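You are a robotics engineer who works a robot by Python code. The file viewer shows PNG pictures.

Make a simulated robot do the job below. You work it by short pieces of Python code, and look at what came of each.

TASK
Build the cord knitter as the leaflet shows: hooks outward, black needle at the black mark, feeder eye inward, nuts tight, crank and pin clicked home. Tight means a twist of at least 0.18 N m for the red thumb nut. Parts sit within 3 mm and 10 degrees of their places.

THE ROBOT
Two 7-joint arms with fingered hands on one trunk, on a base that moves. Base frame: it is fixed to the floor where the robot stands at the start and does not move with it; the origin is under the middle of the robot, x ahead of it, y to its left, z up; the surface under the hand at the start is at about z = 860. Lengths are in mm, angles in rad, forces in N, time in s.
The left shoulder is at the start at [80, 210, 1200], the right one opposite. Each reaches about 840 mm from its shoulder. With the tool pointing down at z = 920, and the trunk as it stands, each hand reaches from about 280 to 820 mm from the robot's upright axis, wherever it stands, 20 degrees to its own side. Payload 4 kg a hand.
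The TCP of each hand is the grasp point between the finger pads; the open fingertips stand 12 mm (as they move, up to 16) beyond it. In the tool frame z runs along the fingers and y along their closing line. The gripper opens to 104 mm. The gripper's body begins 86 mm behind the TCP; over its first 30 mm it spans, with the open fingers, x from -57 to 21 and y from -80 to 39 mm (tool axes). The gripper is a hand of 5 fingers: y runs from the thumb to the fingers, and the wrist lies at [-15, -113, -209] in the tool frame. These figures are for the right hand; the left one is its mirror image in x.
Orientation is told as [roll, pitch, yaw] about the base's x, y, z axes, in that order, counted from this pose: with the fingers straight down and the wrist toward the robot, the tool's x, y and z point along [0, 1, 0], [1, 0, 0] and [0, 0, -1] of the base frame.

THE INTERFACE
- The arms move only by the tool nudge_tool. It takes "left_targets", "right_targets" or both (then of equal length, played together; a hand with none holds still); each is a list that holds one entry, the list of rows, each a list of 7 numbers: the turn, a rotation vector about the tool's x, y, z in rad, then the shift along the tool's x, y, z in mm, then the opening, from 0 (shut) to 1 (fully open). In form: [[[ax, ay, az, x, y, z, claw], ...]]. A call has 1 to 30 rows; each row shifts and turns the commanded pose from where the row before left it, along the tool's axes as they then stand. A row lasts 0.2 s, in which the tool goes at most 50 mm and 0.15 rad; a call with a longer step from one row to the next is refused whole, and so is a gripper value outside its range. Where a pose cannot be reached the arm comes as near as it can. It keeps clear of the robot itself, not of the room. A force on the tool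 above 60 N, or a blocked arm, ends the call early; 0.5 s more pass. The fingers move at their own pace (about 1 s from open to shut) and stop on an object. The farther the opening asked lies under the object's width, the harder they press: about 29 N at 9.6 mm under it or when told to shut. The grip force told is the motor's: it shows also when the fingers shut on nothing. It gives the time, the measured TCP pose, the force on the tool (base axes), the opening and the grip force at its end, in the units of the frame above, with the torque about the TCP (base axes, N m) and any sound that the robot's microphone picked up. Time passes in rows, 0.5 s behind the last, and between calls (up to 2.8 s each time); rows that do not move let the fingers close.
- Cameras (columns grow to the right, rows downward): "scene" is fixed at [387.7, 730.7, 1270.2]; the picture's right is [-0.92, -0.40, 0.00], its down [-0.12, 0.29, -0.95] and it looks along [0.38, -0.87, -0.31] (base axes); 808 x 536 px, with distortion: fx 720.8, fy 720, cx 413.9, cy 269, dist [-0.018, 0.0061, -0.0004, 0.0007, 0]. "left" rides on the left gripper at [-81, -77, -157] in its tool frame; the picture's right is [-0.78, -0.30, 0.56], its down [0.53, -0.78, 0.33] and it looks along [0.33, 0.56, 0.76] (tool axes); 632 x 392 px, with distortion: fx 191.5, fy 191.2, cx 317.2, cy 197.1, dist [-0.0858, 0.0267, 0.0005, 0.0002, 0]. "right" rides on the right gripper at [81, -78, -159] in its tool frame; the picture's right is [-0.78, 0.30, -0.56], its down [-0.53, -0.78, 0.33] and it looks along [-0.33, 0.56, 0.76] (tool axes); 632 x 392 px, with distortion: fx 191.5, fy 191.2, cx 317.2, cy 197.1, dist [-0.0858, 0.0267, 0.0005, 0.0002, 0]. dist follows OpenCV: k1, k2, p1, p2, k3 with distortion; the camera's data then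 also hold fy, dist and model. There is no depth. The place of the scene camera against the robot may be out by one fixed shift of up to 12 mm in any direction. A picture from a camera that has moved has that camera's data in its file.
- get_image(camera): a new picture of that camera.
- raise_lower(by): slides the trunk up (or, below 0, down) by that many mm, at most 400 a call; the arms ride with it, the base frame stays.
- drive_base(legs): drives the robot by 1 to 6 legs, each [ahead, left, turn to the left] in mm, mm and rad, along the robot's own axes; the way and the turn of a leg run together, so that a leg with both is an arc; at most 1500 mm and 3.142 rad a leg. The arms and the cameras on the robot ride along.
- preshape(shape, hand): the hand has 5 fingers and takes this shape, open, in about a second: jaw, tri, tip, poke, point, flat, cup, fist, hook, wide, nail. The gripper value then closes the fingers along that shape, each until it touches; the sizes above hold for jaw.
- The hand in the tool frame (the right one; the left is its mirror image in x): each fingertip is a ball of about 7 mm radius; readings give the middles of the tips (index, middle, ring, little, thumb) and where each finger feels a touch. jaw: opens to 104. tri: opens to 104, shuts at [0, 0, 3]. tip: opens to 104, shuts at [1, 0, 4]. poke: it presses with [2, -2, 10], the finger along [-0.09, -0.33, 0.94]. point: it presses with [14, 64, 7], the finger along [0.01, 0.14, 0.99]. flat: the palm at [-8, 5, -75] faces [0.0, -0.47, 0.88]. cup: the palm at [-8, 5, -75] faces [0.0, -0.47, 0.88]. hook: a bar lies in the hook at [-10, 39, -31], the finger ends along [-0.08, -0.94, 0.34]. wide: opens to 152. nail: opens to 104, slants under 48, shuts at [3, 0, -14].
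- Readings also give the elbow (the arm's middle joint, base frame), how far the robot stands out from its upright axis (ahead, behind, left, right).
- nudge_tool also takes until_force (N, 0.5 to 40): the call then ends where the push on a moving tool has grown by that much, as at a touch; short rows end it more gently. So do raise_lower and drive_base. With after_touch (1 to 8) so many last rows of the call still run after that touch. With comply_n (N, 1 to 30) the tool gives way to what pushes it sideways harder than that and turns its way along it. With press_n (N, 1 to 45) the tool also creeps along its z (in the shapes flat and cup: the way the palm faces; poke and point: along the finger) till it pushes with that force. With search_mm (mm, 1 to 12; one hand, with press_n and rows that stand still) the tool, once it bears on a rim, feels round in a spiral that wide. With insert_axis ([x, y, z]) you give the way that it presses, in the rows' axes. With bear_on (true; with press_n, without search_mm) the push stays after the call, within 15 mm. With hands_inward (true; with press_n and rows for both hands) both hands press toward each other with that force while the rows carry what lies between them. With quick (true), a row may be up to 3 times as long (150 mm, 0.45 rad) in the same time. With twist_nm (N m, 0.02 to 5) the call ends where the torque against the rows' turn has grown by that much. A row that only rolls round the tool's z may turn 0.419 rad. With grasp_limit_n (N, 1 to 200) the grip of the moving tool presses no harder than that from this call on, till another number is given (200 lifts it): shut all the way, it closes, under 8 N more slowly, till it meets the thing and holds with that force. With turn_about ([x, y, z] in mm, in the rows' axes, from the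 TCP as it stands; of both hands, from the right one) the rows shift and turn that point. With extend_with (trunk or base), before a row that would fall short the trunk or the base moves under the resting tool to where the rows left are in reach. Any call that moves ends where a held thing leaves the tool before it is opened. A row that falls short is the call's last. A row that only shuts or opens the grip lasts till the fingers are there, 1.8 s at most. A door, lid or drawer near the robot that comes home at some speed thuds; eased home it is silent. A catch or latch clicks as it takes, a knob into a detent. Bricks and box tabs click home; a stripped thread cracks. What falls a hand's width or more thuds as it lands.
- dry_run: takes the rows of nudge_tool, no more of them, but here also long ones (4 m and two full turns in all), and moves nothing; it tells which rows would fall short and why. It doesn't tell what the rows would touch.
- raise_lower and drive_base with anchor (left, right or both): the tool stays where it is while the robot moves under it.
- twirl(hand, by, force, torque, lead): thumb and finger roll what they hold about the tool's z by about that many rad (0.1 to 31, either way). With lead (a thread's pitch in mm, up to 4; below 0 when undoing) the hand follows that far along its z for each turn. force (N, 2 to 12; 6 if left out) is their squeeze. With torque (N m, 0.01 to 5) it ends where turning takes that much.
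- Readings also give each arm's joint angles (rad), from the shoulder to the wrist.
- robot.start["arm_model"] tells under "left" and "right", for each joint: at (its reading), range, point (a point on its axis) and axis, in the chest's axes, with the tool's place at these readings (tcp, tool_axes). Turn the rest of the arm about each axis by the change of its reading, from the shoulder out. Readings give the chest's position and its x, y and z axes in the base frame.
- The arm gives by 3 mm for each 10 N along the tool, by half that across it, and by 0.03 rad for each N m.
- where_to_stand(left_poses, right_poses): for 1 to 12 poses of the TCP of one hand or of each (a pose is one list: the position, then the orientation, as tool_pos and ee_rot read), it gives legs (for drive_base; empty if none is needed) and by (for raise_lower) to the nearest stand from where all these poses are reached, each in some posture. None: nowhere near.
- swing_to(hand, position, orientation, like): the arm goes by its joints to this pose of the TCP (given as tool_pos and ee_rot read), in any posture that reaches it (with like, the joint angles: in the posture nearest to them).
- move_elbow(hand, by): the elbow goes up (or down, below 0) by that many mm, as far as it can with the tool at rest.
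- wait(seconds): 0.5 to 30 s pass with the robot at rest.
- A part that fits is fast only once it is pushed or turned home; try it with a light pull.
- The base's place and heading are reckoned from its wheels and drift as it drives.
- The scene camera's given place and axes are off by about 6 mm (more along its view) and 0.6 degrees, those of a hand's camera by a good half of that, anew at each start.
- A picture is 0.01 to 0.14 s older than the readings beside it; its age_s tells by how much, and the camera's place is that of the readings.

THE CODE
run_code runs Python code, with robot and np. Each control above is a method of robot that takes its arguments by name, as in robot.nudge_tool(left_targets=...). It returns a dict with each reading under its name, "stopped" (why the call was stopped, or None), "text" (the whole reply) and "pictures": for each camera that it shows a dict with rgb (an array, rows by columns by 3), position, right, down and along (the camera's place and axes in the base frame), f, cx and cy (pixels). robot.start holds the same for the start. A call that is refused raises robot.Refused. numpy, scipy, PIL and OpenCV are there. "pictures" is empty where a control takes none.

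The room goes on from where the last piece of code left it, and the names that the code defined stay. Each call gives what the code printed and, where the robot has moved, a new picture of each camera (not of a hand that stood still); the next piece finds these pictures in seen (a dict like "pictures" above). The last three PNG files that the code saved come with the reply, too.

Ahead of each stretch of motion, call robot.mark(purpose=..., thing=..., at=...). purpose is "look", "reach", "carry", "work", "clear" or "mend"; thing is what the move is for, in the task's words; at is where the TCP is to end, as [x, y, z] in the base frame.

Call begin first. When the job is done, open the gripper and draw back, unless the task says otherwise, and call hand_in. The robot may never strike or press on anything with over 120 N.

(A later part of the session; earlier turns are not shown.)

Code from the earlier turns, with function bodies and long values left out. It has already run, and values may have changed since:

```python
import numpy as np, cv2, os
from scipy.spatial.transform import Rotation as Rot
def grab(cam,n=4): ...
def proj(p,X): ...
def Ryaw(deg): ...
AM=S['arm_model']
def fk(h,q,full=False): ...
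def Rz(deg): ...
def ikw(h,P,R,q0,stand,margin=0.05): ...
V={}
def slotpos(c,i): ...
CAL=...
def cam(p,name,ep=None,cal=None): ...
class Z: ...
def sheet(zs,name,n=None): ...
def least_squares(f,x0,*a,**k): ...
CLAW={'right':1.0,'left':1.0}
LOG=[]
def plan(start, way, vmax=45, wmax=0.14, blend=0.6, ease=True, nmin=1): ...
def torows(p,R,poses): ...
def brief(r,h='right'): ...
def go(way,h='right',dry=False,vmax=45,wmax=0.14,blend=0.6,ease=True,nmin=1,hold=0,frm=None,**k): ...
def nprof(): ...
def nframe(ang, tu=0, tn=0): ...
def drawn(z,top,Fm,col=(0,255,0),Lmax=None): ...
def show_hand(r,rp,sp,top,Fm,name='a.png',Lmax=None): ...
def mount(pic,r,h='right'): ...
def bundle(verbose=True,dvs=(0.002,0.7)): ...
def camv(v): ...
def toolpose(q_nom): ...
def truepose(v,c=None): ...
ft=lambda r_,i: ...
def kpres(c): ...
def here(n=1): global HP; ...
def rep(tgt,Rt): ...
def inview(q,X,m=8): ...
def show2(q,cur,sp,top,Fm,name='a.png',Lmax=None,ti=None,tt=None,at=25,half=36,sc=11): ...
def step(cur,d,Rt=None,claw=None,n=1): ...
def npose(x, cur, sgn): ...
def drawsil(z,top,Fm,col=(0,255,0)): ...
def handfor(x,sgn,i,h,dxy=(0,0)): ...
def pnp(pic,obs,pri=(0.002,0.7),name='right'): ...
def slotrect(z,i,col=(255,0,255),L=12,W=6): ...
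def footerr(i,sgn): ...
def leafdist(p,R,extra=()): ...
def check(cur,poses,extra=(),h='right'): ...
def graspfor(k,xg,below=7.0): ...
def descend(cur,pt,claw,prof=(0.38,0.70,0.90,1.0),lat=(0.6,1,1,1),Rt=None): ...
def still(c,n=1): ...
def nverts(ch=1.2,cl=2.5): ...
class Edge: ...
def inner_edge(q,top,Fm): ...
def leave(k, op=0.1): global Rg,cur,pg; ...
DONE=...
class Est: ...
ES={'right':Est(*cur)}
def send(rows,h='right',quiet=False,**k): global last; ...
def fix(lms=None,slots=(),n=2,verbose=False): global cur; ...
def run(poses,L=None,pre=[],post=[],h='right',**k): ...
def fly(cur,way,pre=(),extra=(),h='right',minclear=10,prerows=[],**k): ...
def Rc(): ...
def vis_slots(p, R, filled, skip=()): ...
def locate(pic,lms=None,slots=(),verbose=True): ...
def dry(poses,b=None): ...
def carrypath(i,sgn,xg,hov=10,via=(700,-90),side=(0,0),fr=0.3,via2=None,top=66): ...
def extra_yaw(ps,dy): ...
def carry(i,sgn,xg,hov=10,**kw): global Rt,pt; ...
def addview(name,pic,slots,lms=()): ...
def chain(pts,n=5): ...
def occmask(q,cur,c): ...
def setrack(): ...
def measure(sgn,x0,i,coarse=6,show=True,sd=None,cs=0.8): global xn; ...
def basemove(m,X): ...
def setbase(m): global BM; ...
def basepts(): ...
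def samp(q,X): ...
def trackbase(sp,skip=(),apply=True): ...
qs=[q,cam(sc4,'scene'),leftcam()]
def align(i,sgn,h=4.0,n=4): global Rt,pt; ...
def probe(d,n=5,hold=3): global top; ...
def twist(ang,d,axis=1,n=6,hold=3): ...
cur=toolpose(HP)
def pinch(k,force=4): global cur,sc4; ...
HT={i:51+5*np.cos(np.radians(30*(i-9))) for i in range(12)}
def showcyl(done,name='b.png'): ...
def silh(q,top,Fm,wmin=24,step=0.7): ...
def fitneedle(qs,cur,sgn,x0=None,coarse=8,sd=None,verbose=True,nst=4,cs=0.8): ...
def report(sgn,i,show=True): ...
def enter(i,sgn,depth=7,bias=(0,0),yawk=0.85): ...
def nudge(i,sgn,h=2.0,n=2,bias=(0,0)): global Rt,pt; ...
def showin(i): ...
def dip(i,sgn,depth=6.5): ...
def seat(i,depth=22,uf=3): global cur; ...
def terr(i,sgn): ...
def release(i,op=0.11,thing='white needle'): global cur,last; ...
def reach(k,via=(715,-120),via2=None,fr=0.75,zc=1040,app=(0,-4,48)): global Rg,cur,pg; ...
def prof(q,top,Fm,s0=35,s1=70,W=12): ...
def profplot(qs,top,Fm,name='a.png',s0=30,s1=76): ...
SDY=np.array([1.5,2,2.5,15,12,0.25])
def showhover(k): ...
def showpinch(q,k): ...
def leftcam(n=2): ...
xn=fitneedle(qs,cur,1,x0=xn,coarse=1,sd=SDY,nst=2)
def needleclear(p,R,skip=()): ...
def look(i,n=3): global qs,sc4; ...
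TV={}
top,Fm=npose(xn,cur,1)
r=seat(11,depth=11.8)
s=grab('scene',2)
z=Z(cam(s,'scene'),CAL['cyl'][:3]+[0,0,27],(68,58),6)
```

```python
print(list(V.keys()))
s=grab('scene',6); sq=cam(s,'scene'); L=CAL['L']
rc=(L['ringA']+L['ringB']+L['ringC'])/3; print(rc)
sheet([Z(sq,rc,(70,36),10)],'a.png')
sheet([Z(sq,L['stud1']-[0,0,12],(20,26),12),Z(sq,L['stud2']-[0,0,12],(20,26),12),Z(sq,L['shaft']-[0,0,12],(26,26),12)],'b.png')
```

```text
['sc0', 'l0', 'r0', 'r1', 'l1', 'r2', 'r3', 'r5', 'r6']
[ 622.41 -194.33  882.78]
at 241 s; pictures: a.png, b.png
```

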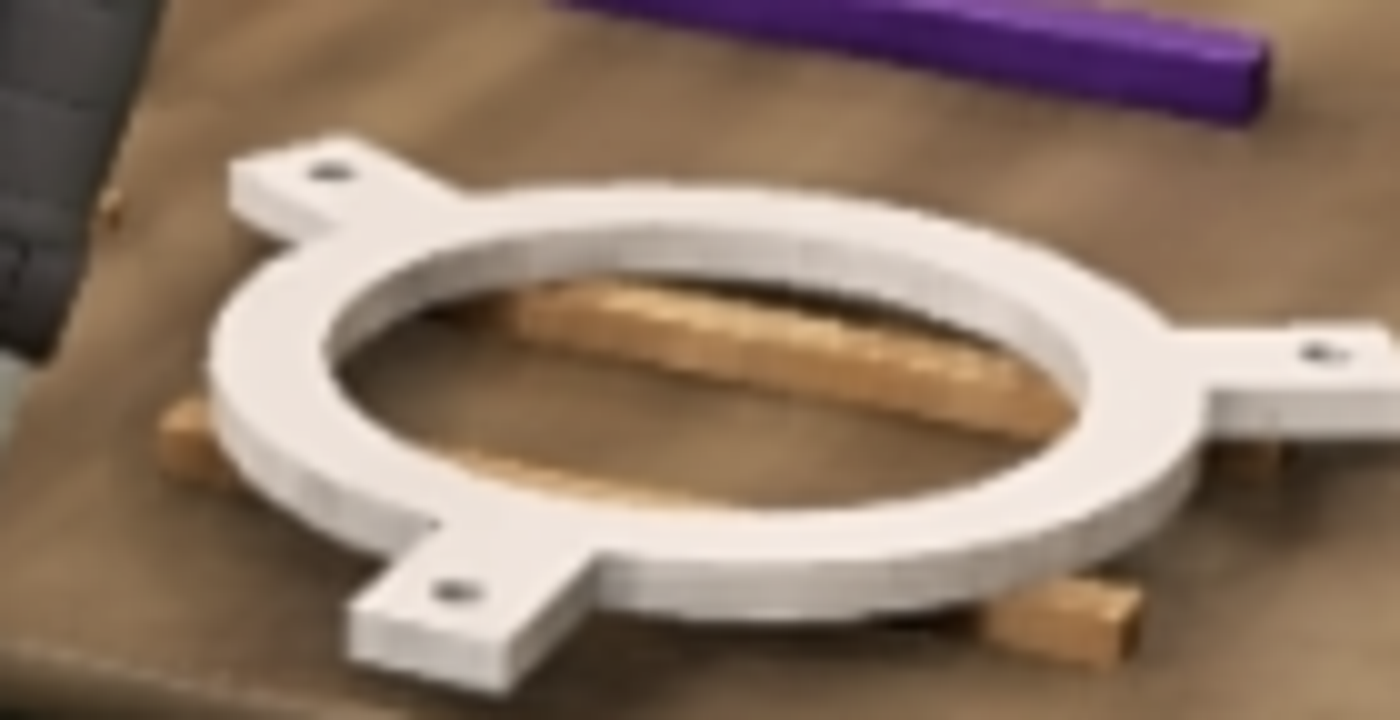

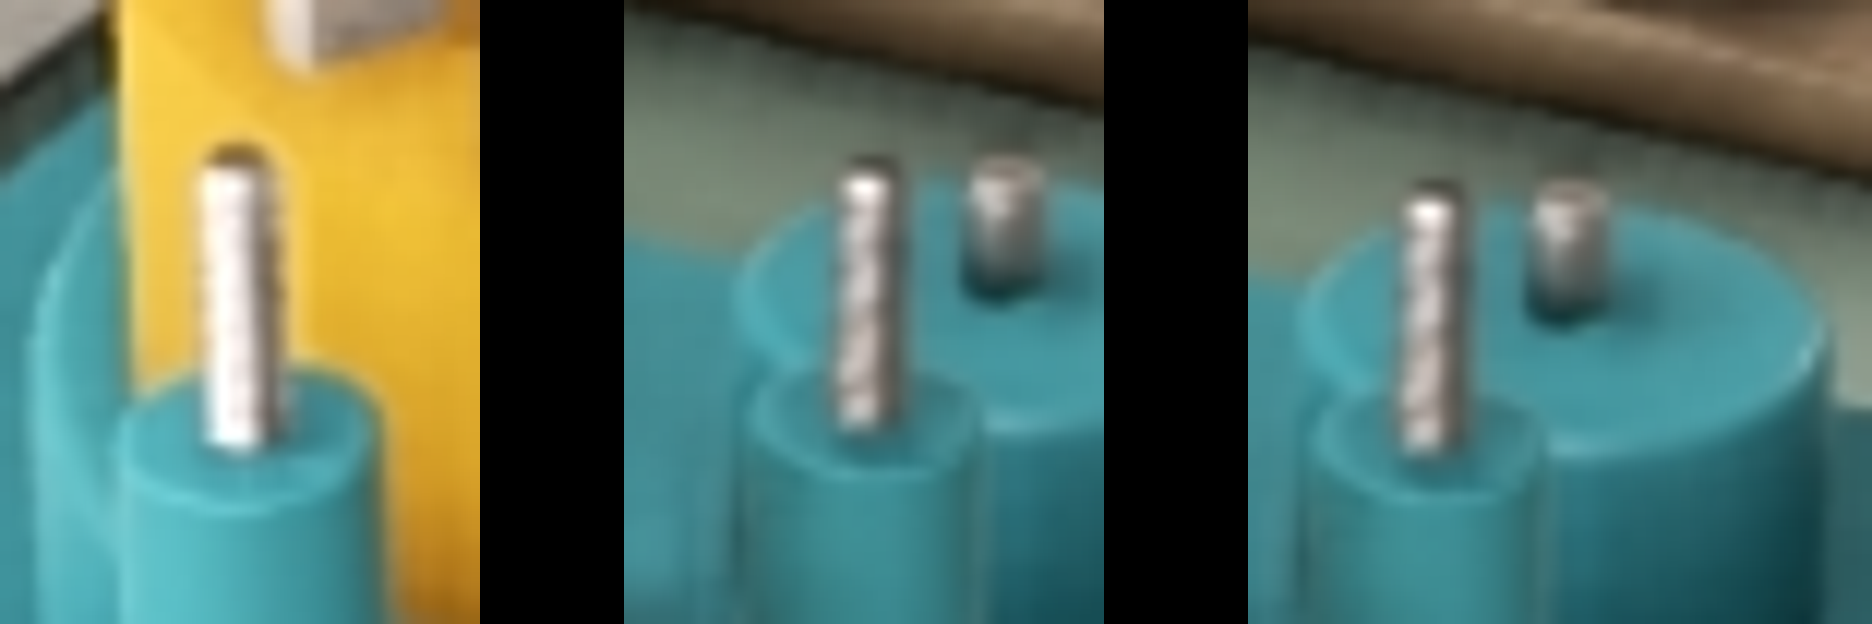

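```python
RG=dict(ro=70.,ri=54.,rh=87.7,rt=100.,w=24.,th=8.,hole=3.3)
def ringlines(c,R,g=None,bottom=True):
    g=g or RG; out=[]; t=np.linspace(0,2*np.pi,120); circ=lambda r,x=0,y=0,z=0:np.c_[x+r*np.cos(t),y+r*np.sin(t),np.full(len(t),z)]
    a0=np.arcsin(g['w']/2/g['ro']); o=[]
    for k in range(3):
        Q=Rz(120*k); a=np.linspace(a0,2*np.pi/3-a0,30)
        o+=list(np.array([[g['ro']*np.cos(a0),-g['w']/2,0],[g['rt'],-g['w']/2,0],[g['rt'],g['w']/2,0]])@Q.T)+list(np.c_[g['ro']*np.cos(a),g['ro']*np.sin(a),0*a]@Q.T)
        out.append((circ(g['hole'],g['rh'])@Q.T,0))
    o=np.array(o); out+=[(o,0),(circ(g['ri']),0)]
    if bottom: out+=[(o-[0,0,g['th']],1),(circ(g['ri'],z=-g['th']),1)]
    return [(c+X@R.T,b) for X,b in out]
def drawring(z,c,R,g=None,bottom=True):
    for X,b in ringlines(c,R,g,bottom): z.line(X,(255,0,0) if b else (0,200,0))
    return z
ra=np.mean([(np.degrees(np.arctan2(*(L[n]-rc)[1::-1]))-k*120)%360 for k,n in enumerate(['ringA','ringB','ringC'])]); print(ra)
sheet([drawring(Z(sq,rc+[-15,0,0],(76,36),10),rc,Rz(ra))],'a.png')
sheet([drawring(Z(TV['F5h'],rc,(125,80),6),rc,Rz(ra))],'b.png')
zs=[]
for n in ('stud1','stud2'):
    z=Z(sq,L[n]-[0,0,12],(20,26),14); z.circ(L[n],2.5).circ([*L[n][:2],952.5],9).circ([*L[n][:2],952.5],2.5); zs.append(z)
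sheet(zs,'c.png')
```

```text
83.65880841247998
at 241 s; pictures: a.png, b.png, c.png
```

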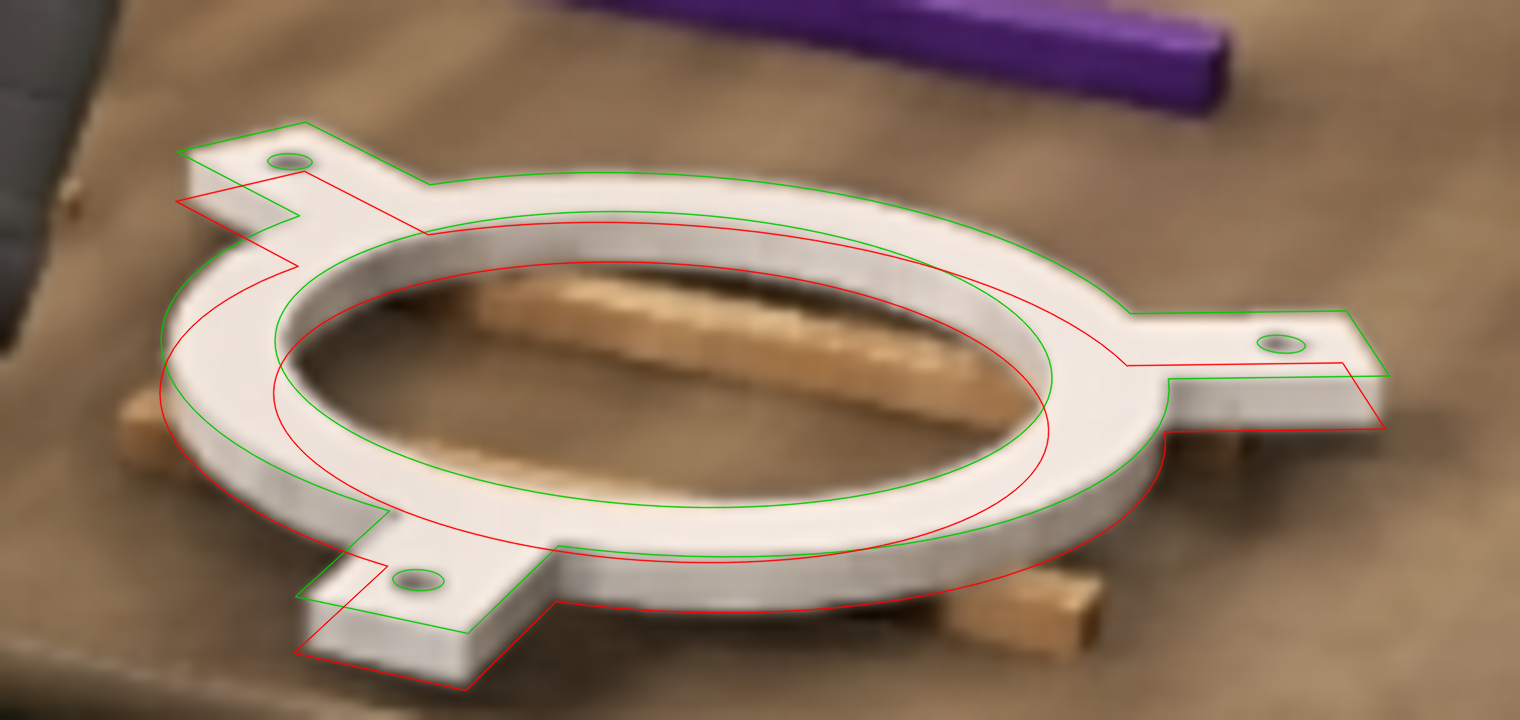

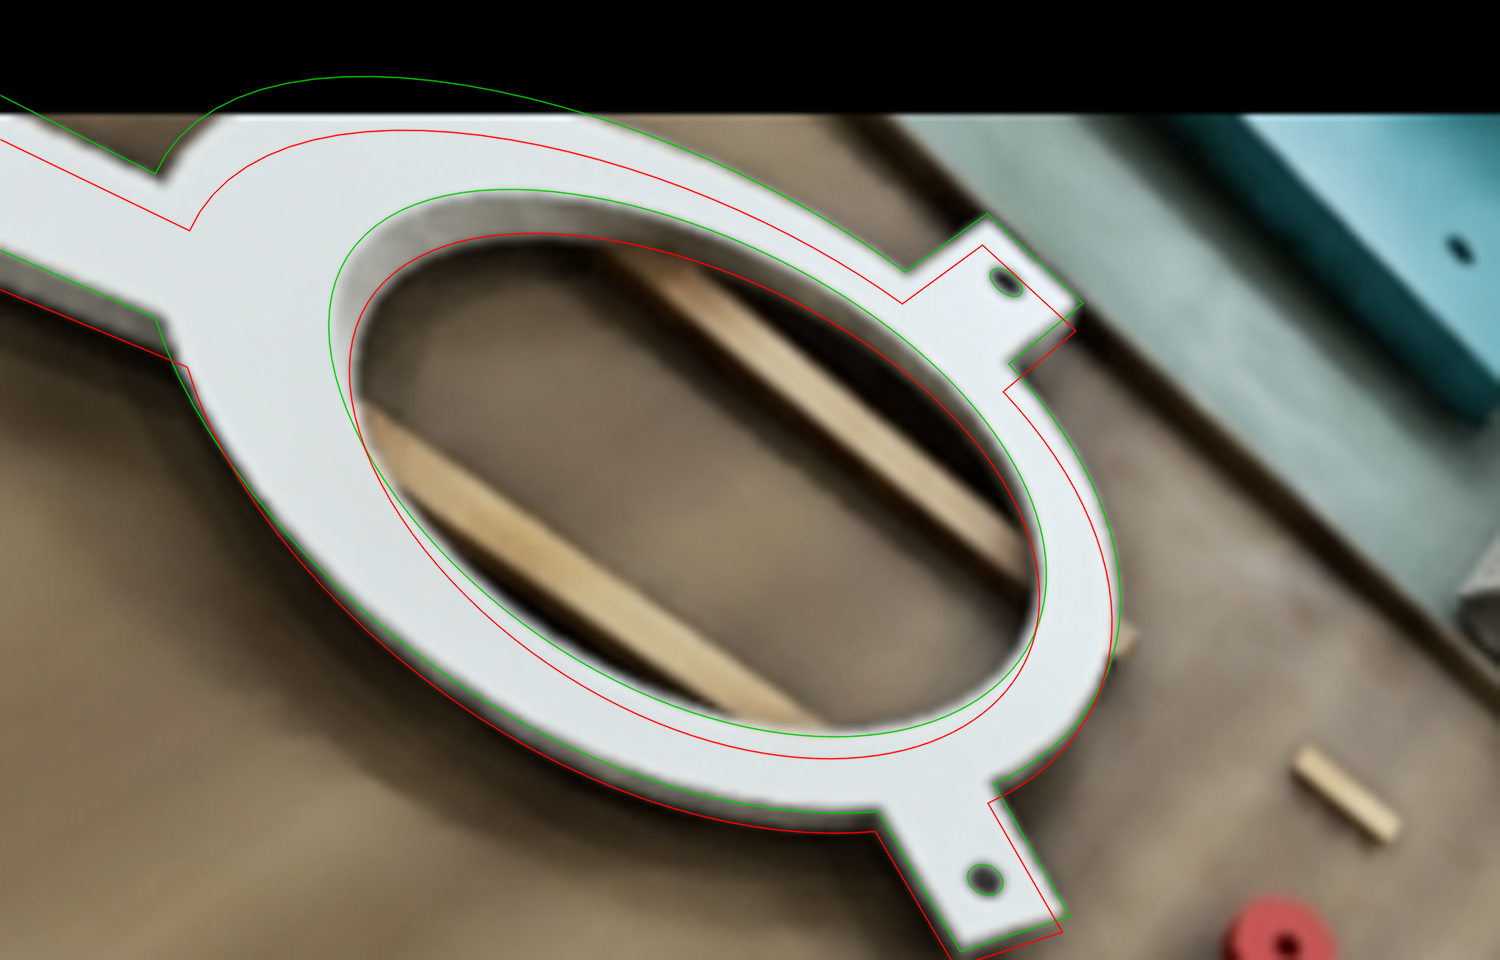

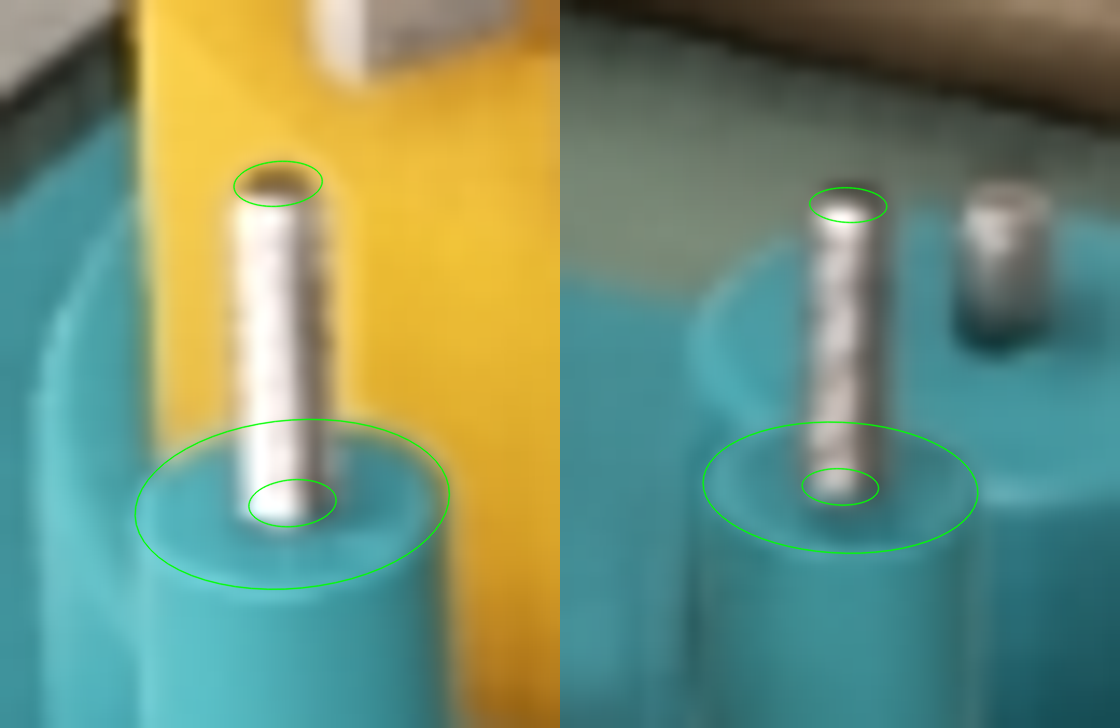

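```python
RG=dict(ro=69.,ri=53.3,rh=87.8,rt=99.3,w=22.6,th=8.,hole=3.25)
aC=ra+240; uC=np.array([np.cos(np.radians(aC)),np.sin(np.radians(aC)),0])
Rg=Ryaw(aC-270); pg=rc+84*uC+[0,0,-4+4.0]
print(pg,Rg)
robot.mark(purpose='reach',thing='white ring',at=pg.tolist())
p,R=ES['right'].base(100); rv=Rot.from_matrix(R.T@Rg).as_rotvec(); Rf=lambda f:R@Rot.from_rotvec(f*rv).as_matrix()
pre=[(p+[0,0,9],R,CLAW['right'])]
way=[(p+[3,-6,32],R,0.12),(np.array([660,-120,1010.]),Rf(0.8),0.5),(pg+[-4,14,52],Rg,0.7),(pg+[0,0,38],Rg,0.7)]
r=fly(cur,way,pre=pre,blend=0.5,wmax=0.148)
r=robot.preshape(shape='tri',hand='right'); last=r; CLAW['right']=1.0; brief(r); print(r['right_fingertips'])
TV['ringh']=q=fix(n=4,verbose=True); print('hover err',cur[0]-pg,np.degrees(Rot.from_matrix(cur[1]@Rg.T).as_rotvec()))
z=drawring(Z(q,rc,(130,110),4),rc,Rz(ra))
for i in range(5): z.ball(cur[0]+cur[1]@ft(last,i),7,(0,0,255))
sheet([z],'a.png')
```

```text
[ 690.07 -244.1   882.78] [[-0.81  0.59  0.  ]
 [ 0.59  0.81  0.  ]
 [ 0.    0.   -1.  ]]
13 rows; leaflet clearance 123; every row is in reach
t 244.7 stop stopped in row 11 (right hand): the arm was blocked (forearm on something outside); the commanded pose is now the measured one pos [ 667.1 -142.6 1008.9] rpy [-2.12 -0.34 63.71] F [-0.2, 0.0, 0.4] M [0.01, -0.04, 0.04] w 66.5 g 0.0 elbow [492.3, -389.3, 985.3] q [1.848, 0.817, -0.904, 2.161, 1.264, -1.794, -0.283] tips [0.1, 40.4, 4.6] [0.2, -40.8, 2.5] {"right joints allow a turn about the tool's z of": [1.047, -2.793], 'the right forearm leant on something, up to 53 N': '', 'hardest press of base, trunk or arm so far': '46 N', 'stops so far': 1, 'stopped in row 11 (right hand)': 'the arm was blocked (forearm on something outside); the commanded pose is now the measured one'}
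t 245.6 stop None pos [ 667.6 -142.7 1008.5] rpy [-2.12 -0.34 63.71] F [0.1, -0.1, 0.3] M [0.03, 0.02, 0.0] w 100.4 g 0.2 elbow [492.3, -389.3, 985.3] q [1.85, 0.815, -0.906, 2.161, 1.262, -1.792, -0.283] tips [7.8, 54.5, 4.0] [1.4, -58.8, 2.3] {'hardest press of base, trunk or arm so far': '46 N', 'stops so far': 1}
[[7.8, 54.5, 4.0], [-8.1, 55.1, 4.3], [-25.0, -7.6, -55.4], [-37.3, -8.0, -61.6], [1.4, -58.8, 2.3]]
pnp [ 0.16 -0.03 -0.  ] [ 1.3  -0.57  0.07] res {'ringA': 0.22, 'ringB': 0.08, 'ringC': 0.1, 'nut2': 0.21}
hover err [-23.46 100.75 124.9 ] [-0.82 -2.05 10.1 ]
at 246 s; hardest press of base, trunk or arm so far: 46 N; pictures: scene, right, a.png
```

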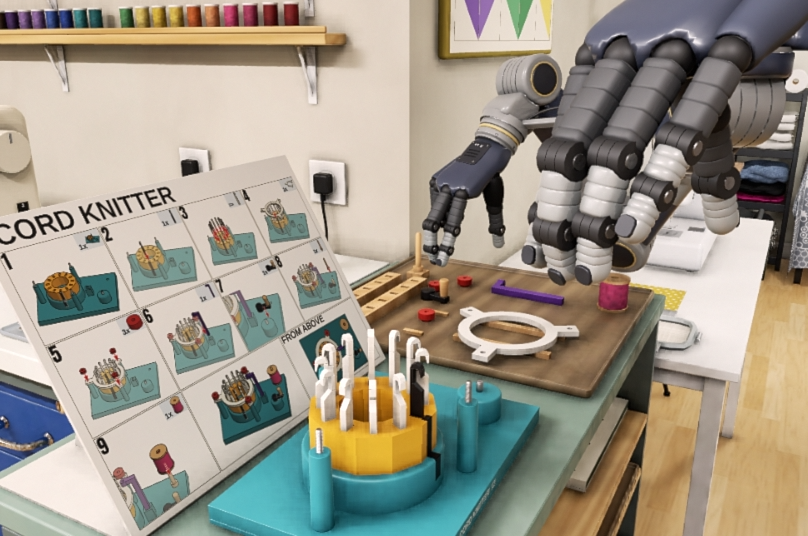

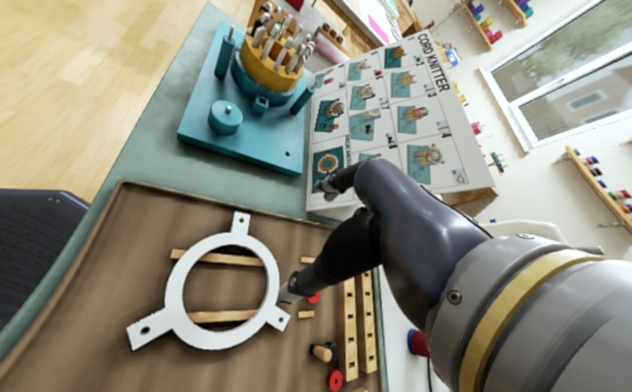

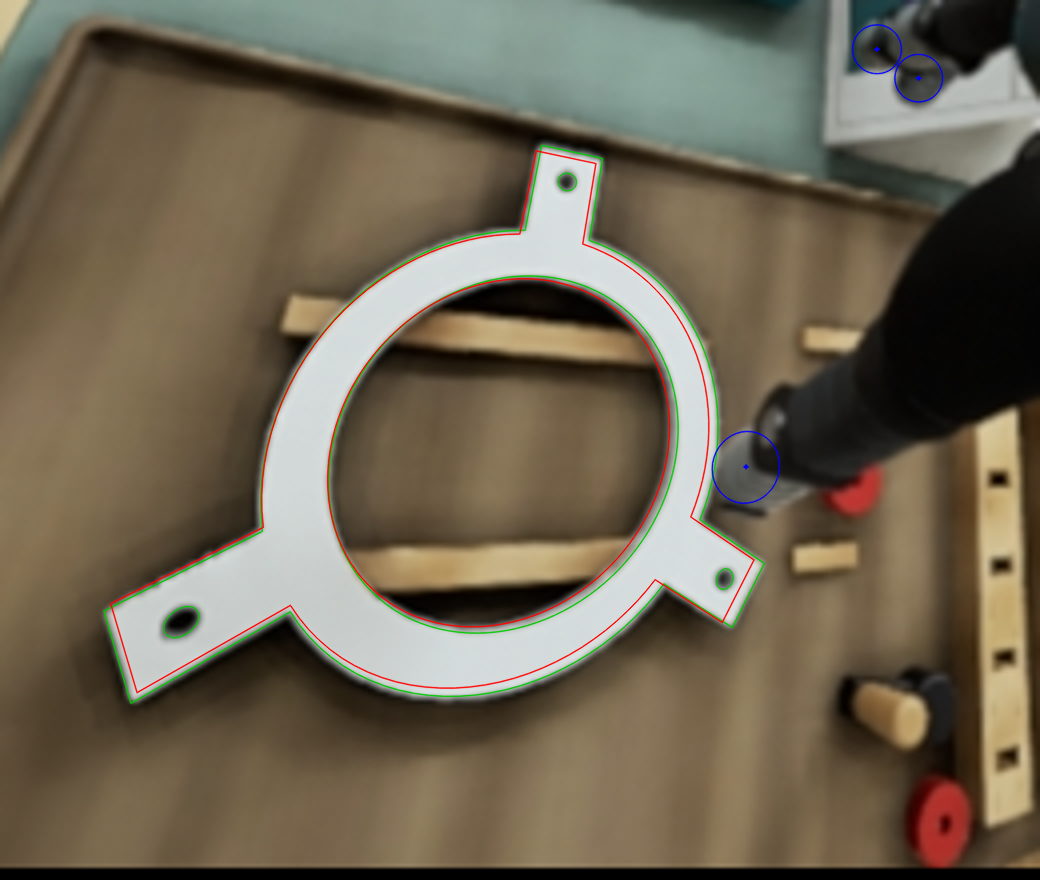

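```python
print(last['text'])
s=grab('scene',4); sq2=cam(s,'scene')
sheet([Z(sq,L['spool'],(60,60),6),Z(sq2,L['spool'],(60,60),6)],'a.png')
lq=leftcam(); sheet([Z(lq,L['spool']+[0,0,30],(60,60),6)],'b.png'); print(proj(lq,L['spool']))
print(AM['right'])
```

```text
t: 245.6
left_tool_pos: [421.3, 379.2, 1183.2]
left_ee_rot: [0.003, 0.003, 0.933]
left_contact_force: [-0.6, -0.4, -0.2]
left_moment: [0.01, -0.01, 0.03]
left_gripper_width: 104.0
left_grasp_force: 0.1
left_shape: jaw
left_fingertips: [[-5.9, 58.0, 3.3], [11.5, 59.2, 4.0], [28.1, 60.1, 0.4], [43.1, 57.3, -19.0], [-0.5, -58.6, 1.7]]
left_joint angles: [0.251, 1.52, -0.705, 1.361, 0.71, -1.929, 0.632]
left_elbow: [138.8, 316.7, 1167.7]
right_tool_pos: [667.6, -142.7, 1008.5]
right_ee_rot: [-0.037, -0.006, 1.112]
right_contact_force: [0.1, -0.1, 0.3]
right_moment: [0.03, 0.02, 0.0]
right_gripper_width: 100.4
right_grasp_force: 0.2
right_shape: tri
right_fingertips: [[7.8, 54.5, 4.0], [-8.1, 55.1, 4.3], [-25.0, -7.6, -55.4], [-37.3, -8.0, -61.6], [1.4, -58.8, 2.3]]
right_joint angles: [1.85, 0.815, -0.906, 2.161, 1.262, -1.792, -0.283]
right_elbow: [492.3, -389.3, 985.3]
trunk travel left (down, up): [-575.0, 265.0]
robot x, y, heading: [157.5, -155.5, 0.933]
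stands out: [659.0, 270.0, 370.0, 480.0]
chest position: [161.8, -151.5, 1199.3]
chest axes: [[0.5971, 0.8022, -0.0022], [-0.8022, 0.5971, 0.0008], [0.0019, 0.0012, 1.0]]
hardest press of base, trunk or arm so far: 46 N
stops so far: 1
[[-383969.12 -149395.56]]
{'at': [0.79604, 1.261, -0.48799, 1.69192, 0.84718, -2.01568, 0.24278], 'range': [[-1.8675, 1.8675], [-1.15192, 2.16421], [-2.56563, 2.56563], [0.03491, 2.56563], [-2.86234, 2.86234], [-2.00713, 2.00713], [-3.00197, 3.00197]], 'point': [[76.1, -209.2, 70.5], [76.3, -209.2, 0.5], [136.3, -270.5, -26.7], [266.0, -416.2, -107.1], [293.4, -382.1, -19.3], [382.5, -337.8, 158.8], [424.9, -337.8, 103.1]], 'axis': [[0.0031, -0.0007, -1.0], [-0.7146, -0.6996, -0.0017], [0.6672, -0.6807, -0.3024], [-0.5325, -0.7198, 0.4454], [0.4364, 0.2173, 0.8731], [0.1909, -0.9707, 0.1462], [0.6059, -0.0007, -0.7956]], 'slides': [False, False, False, False, False, False, False], 'tcp': [497.0, -322.9, -49.9], 'tool_axes': [[0.0003, 1.0, -0.0006], [1.0, -0.0003, 0.0051], [0.0051, -0.0006, -1.0]]}
at 246 s; hardest press of base, trunk or arm so far: 46 N; pictures: a.png, b.png
```

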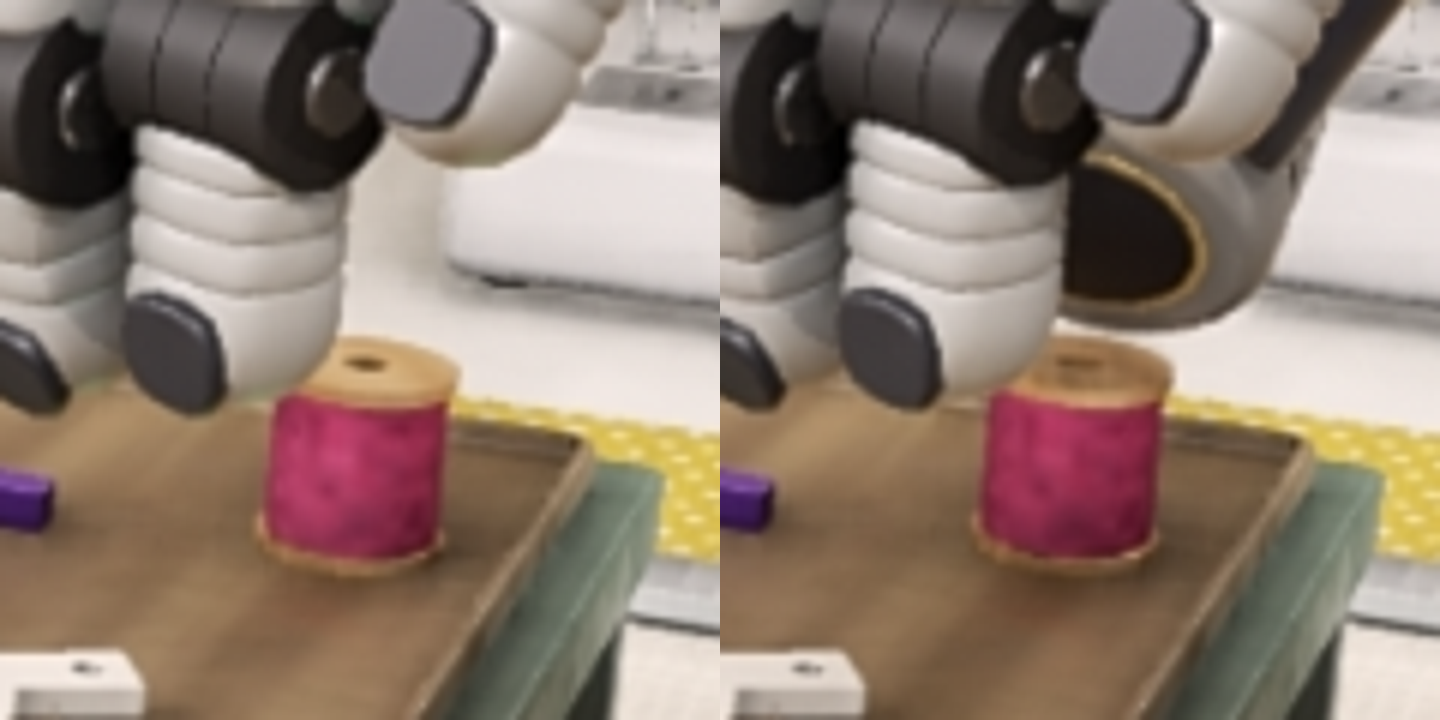

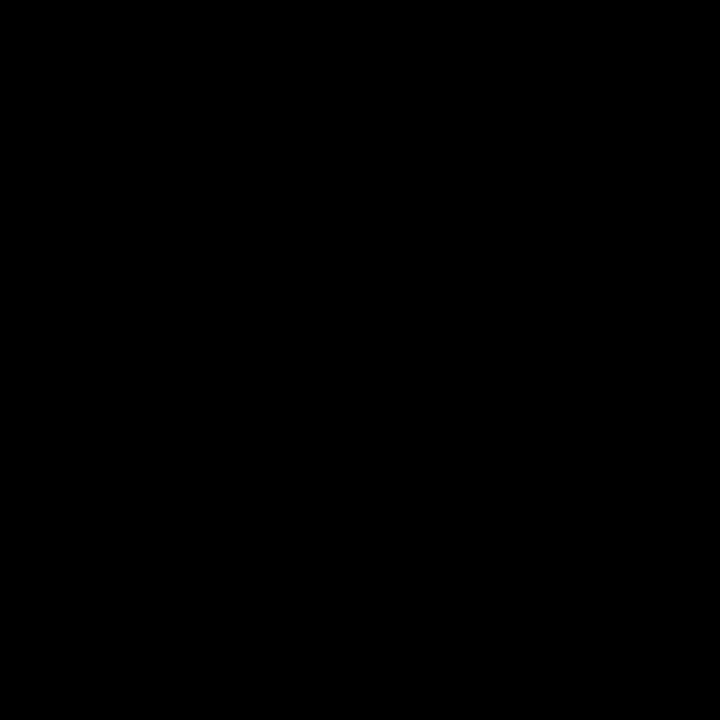

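```python
STAND=(157.5,-155.5,np.degrees(0.933),1199.3)
def toW(X,stand):
    x,y,hd,cz=stand; return (np.array(X)+[6,0,cz+3.])@Rz(hd).T+[x,y,0]
qn=np.array(last['right_joint angles']); P_,Q_,pts,axs=fk('right',qn,True); print(toW(P_,STAND),toW(pts,STAND))
def family(P,R,stand,h='right',n=40,seed=0):
    rng=np.random.default_rng(seed); lo,hi=np.array(AM[h]['range']).T; out=[]
    q0s=[np.array([a,b,c,1.5,1.3,-1.6,d]) for a in (0.3,1.0,1.8) for b in (0.8,1.3,1.8) for c in(-1.5,-0.6) for d in (-1,1)]
    for q0 in q0s:
        q,e=ikw(h,P,R,q0,stand,0.01)
        if e<1.0 and q[5]<0: out.append((toW(fk(h,q,True)[2][3],stand),q))
    out.sort(key=lambda t:t[0][2]); return out
def famrep(name,P,R,stand=STAND):
    f=family(P,R,stand)
    print(name,'none' if not f else 'elbow low %s high %s q %s'%(f[0][0].round(),f[-1][0].round(),f[-1][1].round(2)))
for dz in (0,100,200):
    st=(*STAND[:3],STAND[3]+dz); print('trunk +',dz)
    famrep('tabC 54',pg,Ryaw(54),st)
    famrep('tabC 54 up',pg+[-25,100,125],Ryaw(54),st)
    famrep('stud3 56',[720,145,960],Ryaw(56),st)
    famrep('tabA -6',[631,-111,883],Ryaw(-6),st)
    famrep('tabB -66',[545,-228,883],Ryaw(-66),st)
    famrep('centre 0',[622,-194,893],Ryaw(-6),st)
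print(robot.dry_run(right_targets=[[[0,0,0,0,0,-10,1]]])['text'])
```

```text
[ 664.01 -143.3  1012.94] [[ 374.46 -214.1  1272.8 ]
 [ 374.62 -213.91 1202.8 ]
 [ 414.55 -265.8  1141.07]
 [ 490.21 -389.65  987.94]
 [ 519.55 -339.51 1066.98]
 [ 618.5  -250.04 1221.33]
 [ 639.44 -212.66 1165.96]]
trunk + 0
tabC 54 elbow low [ 421. -244.  907.] high [ 407. -273.  910.] q [ 1.86  0.28 -0.53  1.92  0.81 -1.86 -0.98]
tabC 54 up elbow low [ 496. -324.  951.] high [ 486. -387.  983.] q [ 1.86  0.79 -0.93  2.19  1.17 -1.79 -0.12]
stud3 56 elbow low [ 552. -148.  969.] high [ 671. -258. 1177.] q [ 1.01  1.48 -1.6   1.59  1.11 -1.    0.65]
tabA -6 elbow low [ 313. -240.  910.] high [ 625. -380. 1183.] q [ 1.46  1.47 -2.15  2.31  0.51 -1.54  2.11]
tabB -66 elbow low [ 258. -237.  927.] high [ 652. -247. 1314.] q [ 1.01  1.89 -2.56  2.41  1.23 -1.31 -2.84]
centre 0 elbow low [ 270. -235.  922.] high [ 542. -460. 1243.] q [ 1.86  1.66 -2.31  2.44  0.34 -1.25  2.03]
trunk + 100
tabC 54 elbow low [ 378. -219. 1002.] high [ 374. -227. 1002.] q [ 1.86  0.09 -0.49  1.72  0.67 -1.64 -1.27]
tabC 54 up elbow low [ 401. -216. 1003.] high [ 526. -441. 1429.] q [ 1.86  1.96 -2.27  2.14  1.08 -0.17  0.59]
stud3 56 elbow low [ 502. -168. 1034.] high [ 667. -249. 1244.] q [ 0.99  1.35 -1.83  1.5   0.93 -0.78  0.75]
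tabA -6 elbow low [ 261. -259. 1028.] high [ 633. -352. 1234.] q [ 1.38  1.29 -2.44  2.07  0.25 -1.41  2.28]
tabB -66 elbow low [ 245. -306. 1047.] high [ 572. -405. 1180.] q [ 1.66  1.1  -2.48  2.14  0.52 -1.86  2.99]
centre 0 elbow low [ 214. -236. 1049.] high [ 243.  -56. 1084.] q [ 1.86 -0.7  -0.57  2.18 -0.1  -0.97 -0.44]
trunk + 200
tabC 54 elbow low [ 367. -211. 1102.] high [ 365. -215. 1102.] q [ 1.86  0.04 -0.48  1.43  0.66 -1.38 -1.49]
tabC 54 up elbow low [ 334. -210. 1105.] high [ 545. -462. 1414.] q [ 1.86  1.56 -2.4   1.96  0.51 -0.25  0.85]
stud3 56 elbow low [ 471. -179. 1120.] high [ 654. -231. 1293.] q [ 0.93  1.17 -1.95  1.29  0.75 -0.59  0.82]
tabA -6 elbow low [ 269. -281. 1129.] high [ 612. -339. 1267.] q [ 1.38  1.05 -2.56  1.74  0.06 -1.27  2.32]
tabB -66 elbow low [ 250. -310. 1146.] high [ 198. -119. 1179.] q [ 1.47 -0.67 -0.5   1.81 -1.02 -1.03  1.45]
centre 0 elbow low [ 212. -219. 1150.] high [ 249.  -62. 1176.] q [ 1.86 -0.65 -0.45  1.85  0.06 -0.68 -0.57]
every row is in reach
right fingertips at the last pose, as now bent (base frame): [[683.0, -90.0, 1014.0], [697.0, -97.0, 1014.0], [683.0, -159.0, 1074.0], [693.0, -165.0, 1081.0], [640.0, -195.0, 1015.0]]
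at 246 s; hardest press of base, trunk or arm so far: 46 N; pictures: scene
```

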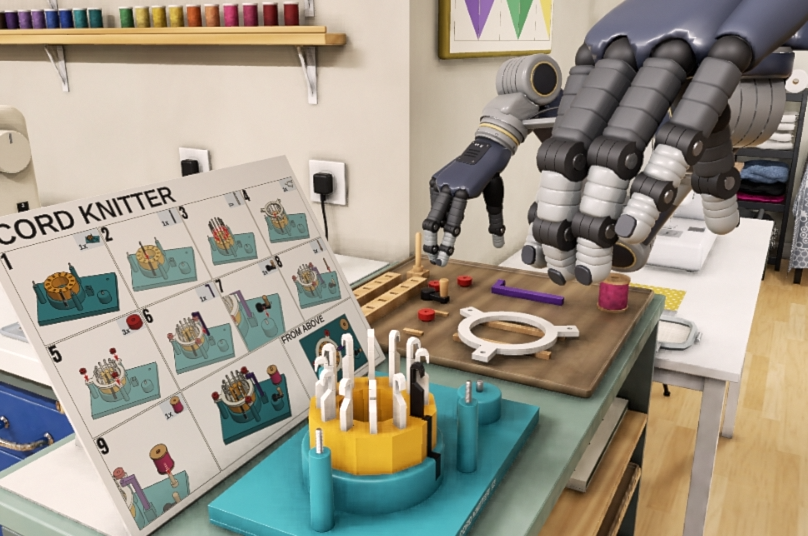

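```python
import time
LO,HI=np.array(AM['right']['range']).T
ch=[]
for a,b in zip(LOG,LOG[1:]):
    rows,k,r=b; r0=a[2]
    if 'right_joint angles' in r and len(rows)>=8 and not r['stopped'] and abs(r0['robot x, y, heading'][2]-0.933)<0.01: ch.append((np.array(r0['right_joint angles']),rows,np.array(r['right_joint angles']),r0))
print(len(ch))
for q0,rows,q1,_ in ch: print(len(rows),q0.round(2),q1.round(2))
def jac(q,h='right'):
    p,Q,pts,axs=fk(h,q,True); return p,Q,np.vstack([np.cross(axs,p-pts).T,300*axs.T]),pts
def nullv(q):
    J=jac(q)[2]; n=np.linalg.svd(J)[2][-1]; return n*np.sign(n[0] if abs(n[0])>0.05 else n[2])
qa=np.array(AM['right']['at']); mid=(LO+HI)/2
for q0,rows,q1,_ in ch[-14:]:
    n=nullv(q1); print(n.round(2),'to start %.2f'%(n@(qa-q1)),'to mid %.2f'%(n@((mid-q1)/(HI-LO)**2*20)))
```

```text
Traceback (most recent call last):
  File "code139", line 5, in <module>
    rows,k,r=b; r0=a[2]
    ^^^^^^^^
ValueError: too many values to unpack (expected 3)
at 246 s; hardest press of base, trunk or arm so far: 46 N; pictures: none, as the robot has not moved
```

```python
LG=[e for e in LOG if isinstance(e,tuple) and len(e)==3]
ch=[]
for a,b in zip(LG,LG[1:]):
    rows,k,r=b; r0=a[2]
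    if 'right_joint angles' in r and len(rows)>=8 and not r['stopped'] and abs(r0['robot x, y, heading'][2]-0.933)<0.01: ch.append((np.array(r0['right_joint angles']),rows,np.array(r['right_joint angles']),r0))
print(len(ch))
def jac(q,h='right'):
    p,Q,pts,axs=fk(h,q,True); return p,Q,np.vstack([np.cross(axs,p-pts).T,300*axs.T]),pts
def nullv(q):
    J=jac(q)[2]; n=np.linalg.svd(J)[2][-1]; return n*np.sign(n[0] if abs(n[0])>0.05 else n[2])
qa=np.array(AM['right']['at']); mid=(LO+HI)/2
for q0,rows,q1,_ in ch:
    n=nullv(q1); print(len(rows),q1.round(2),n.round(2),'start %.2f'%(n@(qa-q1)),'mid %.2f'%(n@((mid-q1)/(HI-LO)**2*20)))
```

```text
22
8 [ 0.19  1.82 -2.21  0.73  2.18 -1.96  2.11] [ 0.16 -0.2   0.71  0.   -0.61 -0.21  0.16] start 1.96 mid 1.75
8 [ 0.21  1.84 -2.2   0.77  2.18 -1.94  2.12] [ 0.16 -0.21  0.7   0.   -0.6  -0.22  0.16] start 1.93 mid 1.73
10 [ 0.2   1.83 -2.2   0.74  2.17 -1.95  2.1 ] [ 0.16 -0.21  0.7   0.   -0.61 -0.21  0.16] start 1.95 mid 1.74
9 [ 0.47  1.88 -1.91  1.2   1.92 -1.69  2.41] [ 0.14 -0.37  0.61  0.   -0.56 -0.37  0.14] start 1.57 mid 1.42
19 [ 1.73  1.34 -1.31  1.36  1.63 -1.38 -0.92] [ 0.11  0.42 -0.57 -0.    0.54  0.44 -0.03] start -1.34 mid -1.30
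16 [ 0.55  1.79 -1.6   1.44  1.34 -1.83  1.88] [ 0.01 -0.46  0.53  0.   -0.55 -0.45 -0.11] start 1.36 mid 1.25
15 [ 1.76  1.4  -1.33  1.22  1.68 -1.54 -1.1 ] [ 0.1   0.39 -0.59 -0.    0.58  0.4  -0.04] start -1.37 mid -1.33
15 [ 0.76  1.7  -1.47  1.5   1.31 -1.56  1.21] [ 0.05  0.48 -0.51 -0.    0.52  0.47  0.13] start -1.28 mid -1.27
14 [ 1.83  1.39 -1.31  1.2   1.67 -1.58 -1.14] [ 0.1   0.38 -0.6  -0.    0.58  0.39 -0.04] start -1.35 mid -1.33
17 [ 0.79  1.68 -1.46  1.39  1.43 -1.37  0.61] [ 0.05  0.45 -0.54 -0.    0.54  0.45  0.07] start -1.35 mid -1.35
14 [ 1.47  1.43 -1.33  0.98  1.74 -1.41 -1.02] [ 0.08  0.32 -0.63 -0.    0.63  0.32 -0.06] start -1.46 mid -1.47
17 [ 0.8   1.61 -1.41  1.29  1.57 -1.23 -0.02] [ 0.07  0.42 -0.56 -0.    0.57  0.43 -0.  ] start -1.41 mid -1.42
15 [ 1.55  1.42 -1.31  0.99  1.74 -1.45 -1.08] [ 0.09  0.32 -0.63 -0.    0.62  0.33 -0.06] start -1.44 mid -1.45
17 [ 0.62  1.62 -1.39  0.98  1.78 -1.4  -0.67] [ 0.06  0.33 -0.62 -0.    0.63  0.32 -0.07] start -1.52 mid -1.52
16 [ 1.63  1.28 -1.1   1.1   1.5  -1.51 -1.12] [ 0.17  0.32 -0.63 -0.    0.58  0.36  0.02] start -1.06 mid -1.22
18 [ 0.38  1.7  -1.48  1.27  1.13 -1.7   1.35] [-0.04 -0.41  0.56  0.   -0.59 -0.38 -0.18] start 1.20 mid 1.29
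17 [ 1.61  1.31 -1.06  0.92  1.53 -1.63 -1.23] [ 0.15  0.27 -0.66 -0.    0.62  0.3   0.01] start -1.03 mid -1.22
19 [ 0.43  1.53 -1.14  0.69  1.71 -1.66 -1.26] [ 0.1   0.22 -0.67 -0.    0.66  0.24 -0.03] start -1.17 mid -1.27
17 [ 1.66  1.34 -1.08  0.87  1.57 -1.66 -1.31] [ 0.14  0.26 -0.66 -0.    0.63  0.29  0.  ] start -1.09 mid -1.27
19 [ 0.26  1.61 -1.25  0.47  1.77 -1.85 -1.76] [ 0.05  0.16 -0.69 -0.    0.68  0.16 -0.03] start -1.28 mid -1.39
17 [ 1.86  1.13 -0.89  1.24  1.36 -1.76 -1.28] [ 0.26  0.29 -0.64 -0.    0.54  0.37  0.08] start -0.75 mid -1.06
18 [ 0.75  1.42 -1.18  1.51  1.48 -1.48 -0.38] [ 0.18  0.44 -0.54 -0.    0.5   0.48  0.05] start -0.98 mid -0.99
at 246 s; hardest press of base, trunk or arm so far: 46 N; pictures: none, as the robot has not moved
```

```python
AX=np.array(AM['right']['axis'],float); AX/=np.linalg.norm(AX,axis=1)[:,None]
def simik(q0,rows,k=0.01,qp=None,w=None,sub=2,h='right',marg=0.01):
    q=np.array(q0,float); p,Q=fk(h,q); out=[]; qp=qa if qp is None else qp; w=np.ones(7) if w is None else w
    lo,hi=np.array(AM[h]['range']).T
    for r_ in rows:
        r_=np.array(r_); p1=p+Q@r_[3:6]
        for s_ in range(1,sub+1):
            pt_=p+(p1-p)*s_/sub; Qt=Q@Rot.from_rotvec(r_[:3]*s_/sub).as_matrix()
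            for it in range(3):
                pc,Qc,J,pts=jac(q,h); e=np.r_[pt_-pc,300*Rot.from_matrix(Qt@Qc.T).as_rotvec()]
                free=np.ones(7,bool); d0=(k/sub*(qp-q) if it==0 else np.zeros(7)); fx=np.zeros(7)
                for _ in range(4):
                    Jw=J*w*free; b=d0*free+fx; dq=b+w*free*(Jw.T@np.linalg.solve(Jw@Jw.T+25*np.eye(6),e-J@b))
                    bad=free&((q+dq>hi-marg)|(q+dq<lo+marg))
                    if not bad.any(): break
                    fx[bad]=(np.clip(q+dq,lo+marg,hi-marg)-q)[bad]; free&=~bad
                q=q+np.clip(dq,-0.5,0.5)
        p,Q=p1,Qt; pc,Qc,J,pts=jac(q,h); out.append((q.copy(),pts,np.linalg.norm(np.r_[p-pc,300*Rot.from_matrix(Q@Qc.T).as_rotvec()])))
    return out
t0=time.time()
for nm,qp in (('start',qa),('mid',mid)):
  for k in (0,0.005,0.02):
    es=[]
    for q0,rows,q1,_ in ch[4:]:
        o=simik(q0,rows,k,qp,sub=1); es.append((o[-1][1][3]-jac(q1)[3][3])[2])
    print(nm,k,np.round(es),time.time()-t0)
```

```text
start 0 [ 45.  -7.  -0.  20.  -6.   7.  -2.  12.  -8.   0.   2.   0.   2.   2.  -3.  -1.  -7. -15.] 1.1388845443725586
start 0.005 [ 31. -25. -10.   2.  -9. -10.  -9.  -5. -13. -11.  -0. -14.   1.  -4. -11.  -5.  -7. -23.] 2.2419726848602295
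start 0.02 [ -7. -53. -34. -42. -30. -52. -30. -46. -37. -40.  -6. -49.  -3. -19. -29. -17.  -8. -43.] 3.2122955322265625
mid 0 [ 45.  -7.  -0.  20.  -6.   7.  -2.  12.  -8.   0.   2.   0.   2.   2.  -3.  -1.  -7. -15.] 4.159308433532715
mid 0.005 [ 30. -27. -10.   0.  -9. -13.  -9.  -8. -15. -14.  -1. -17.   0.  -6. -14.  -7.  -7. -26.] 5.205636978149414
mid 0.02 [ -9. -54. -37. -52. -33. -63. -34. -57. -42. -49. -14. -64.  -5. -27. -37. -22. -19. -53.] 6.092539548873901
at 246 s; hardest press of base, trunk or arm so far: 46 N; pictures: none, as the robot has not moved
```

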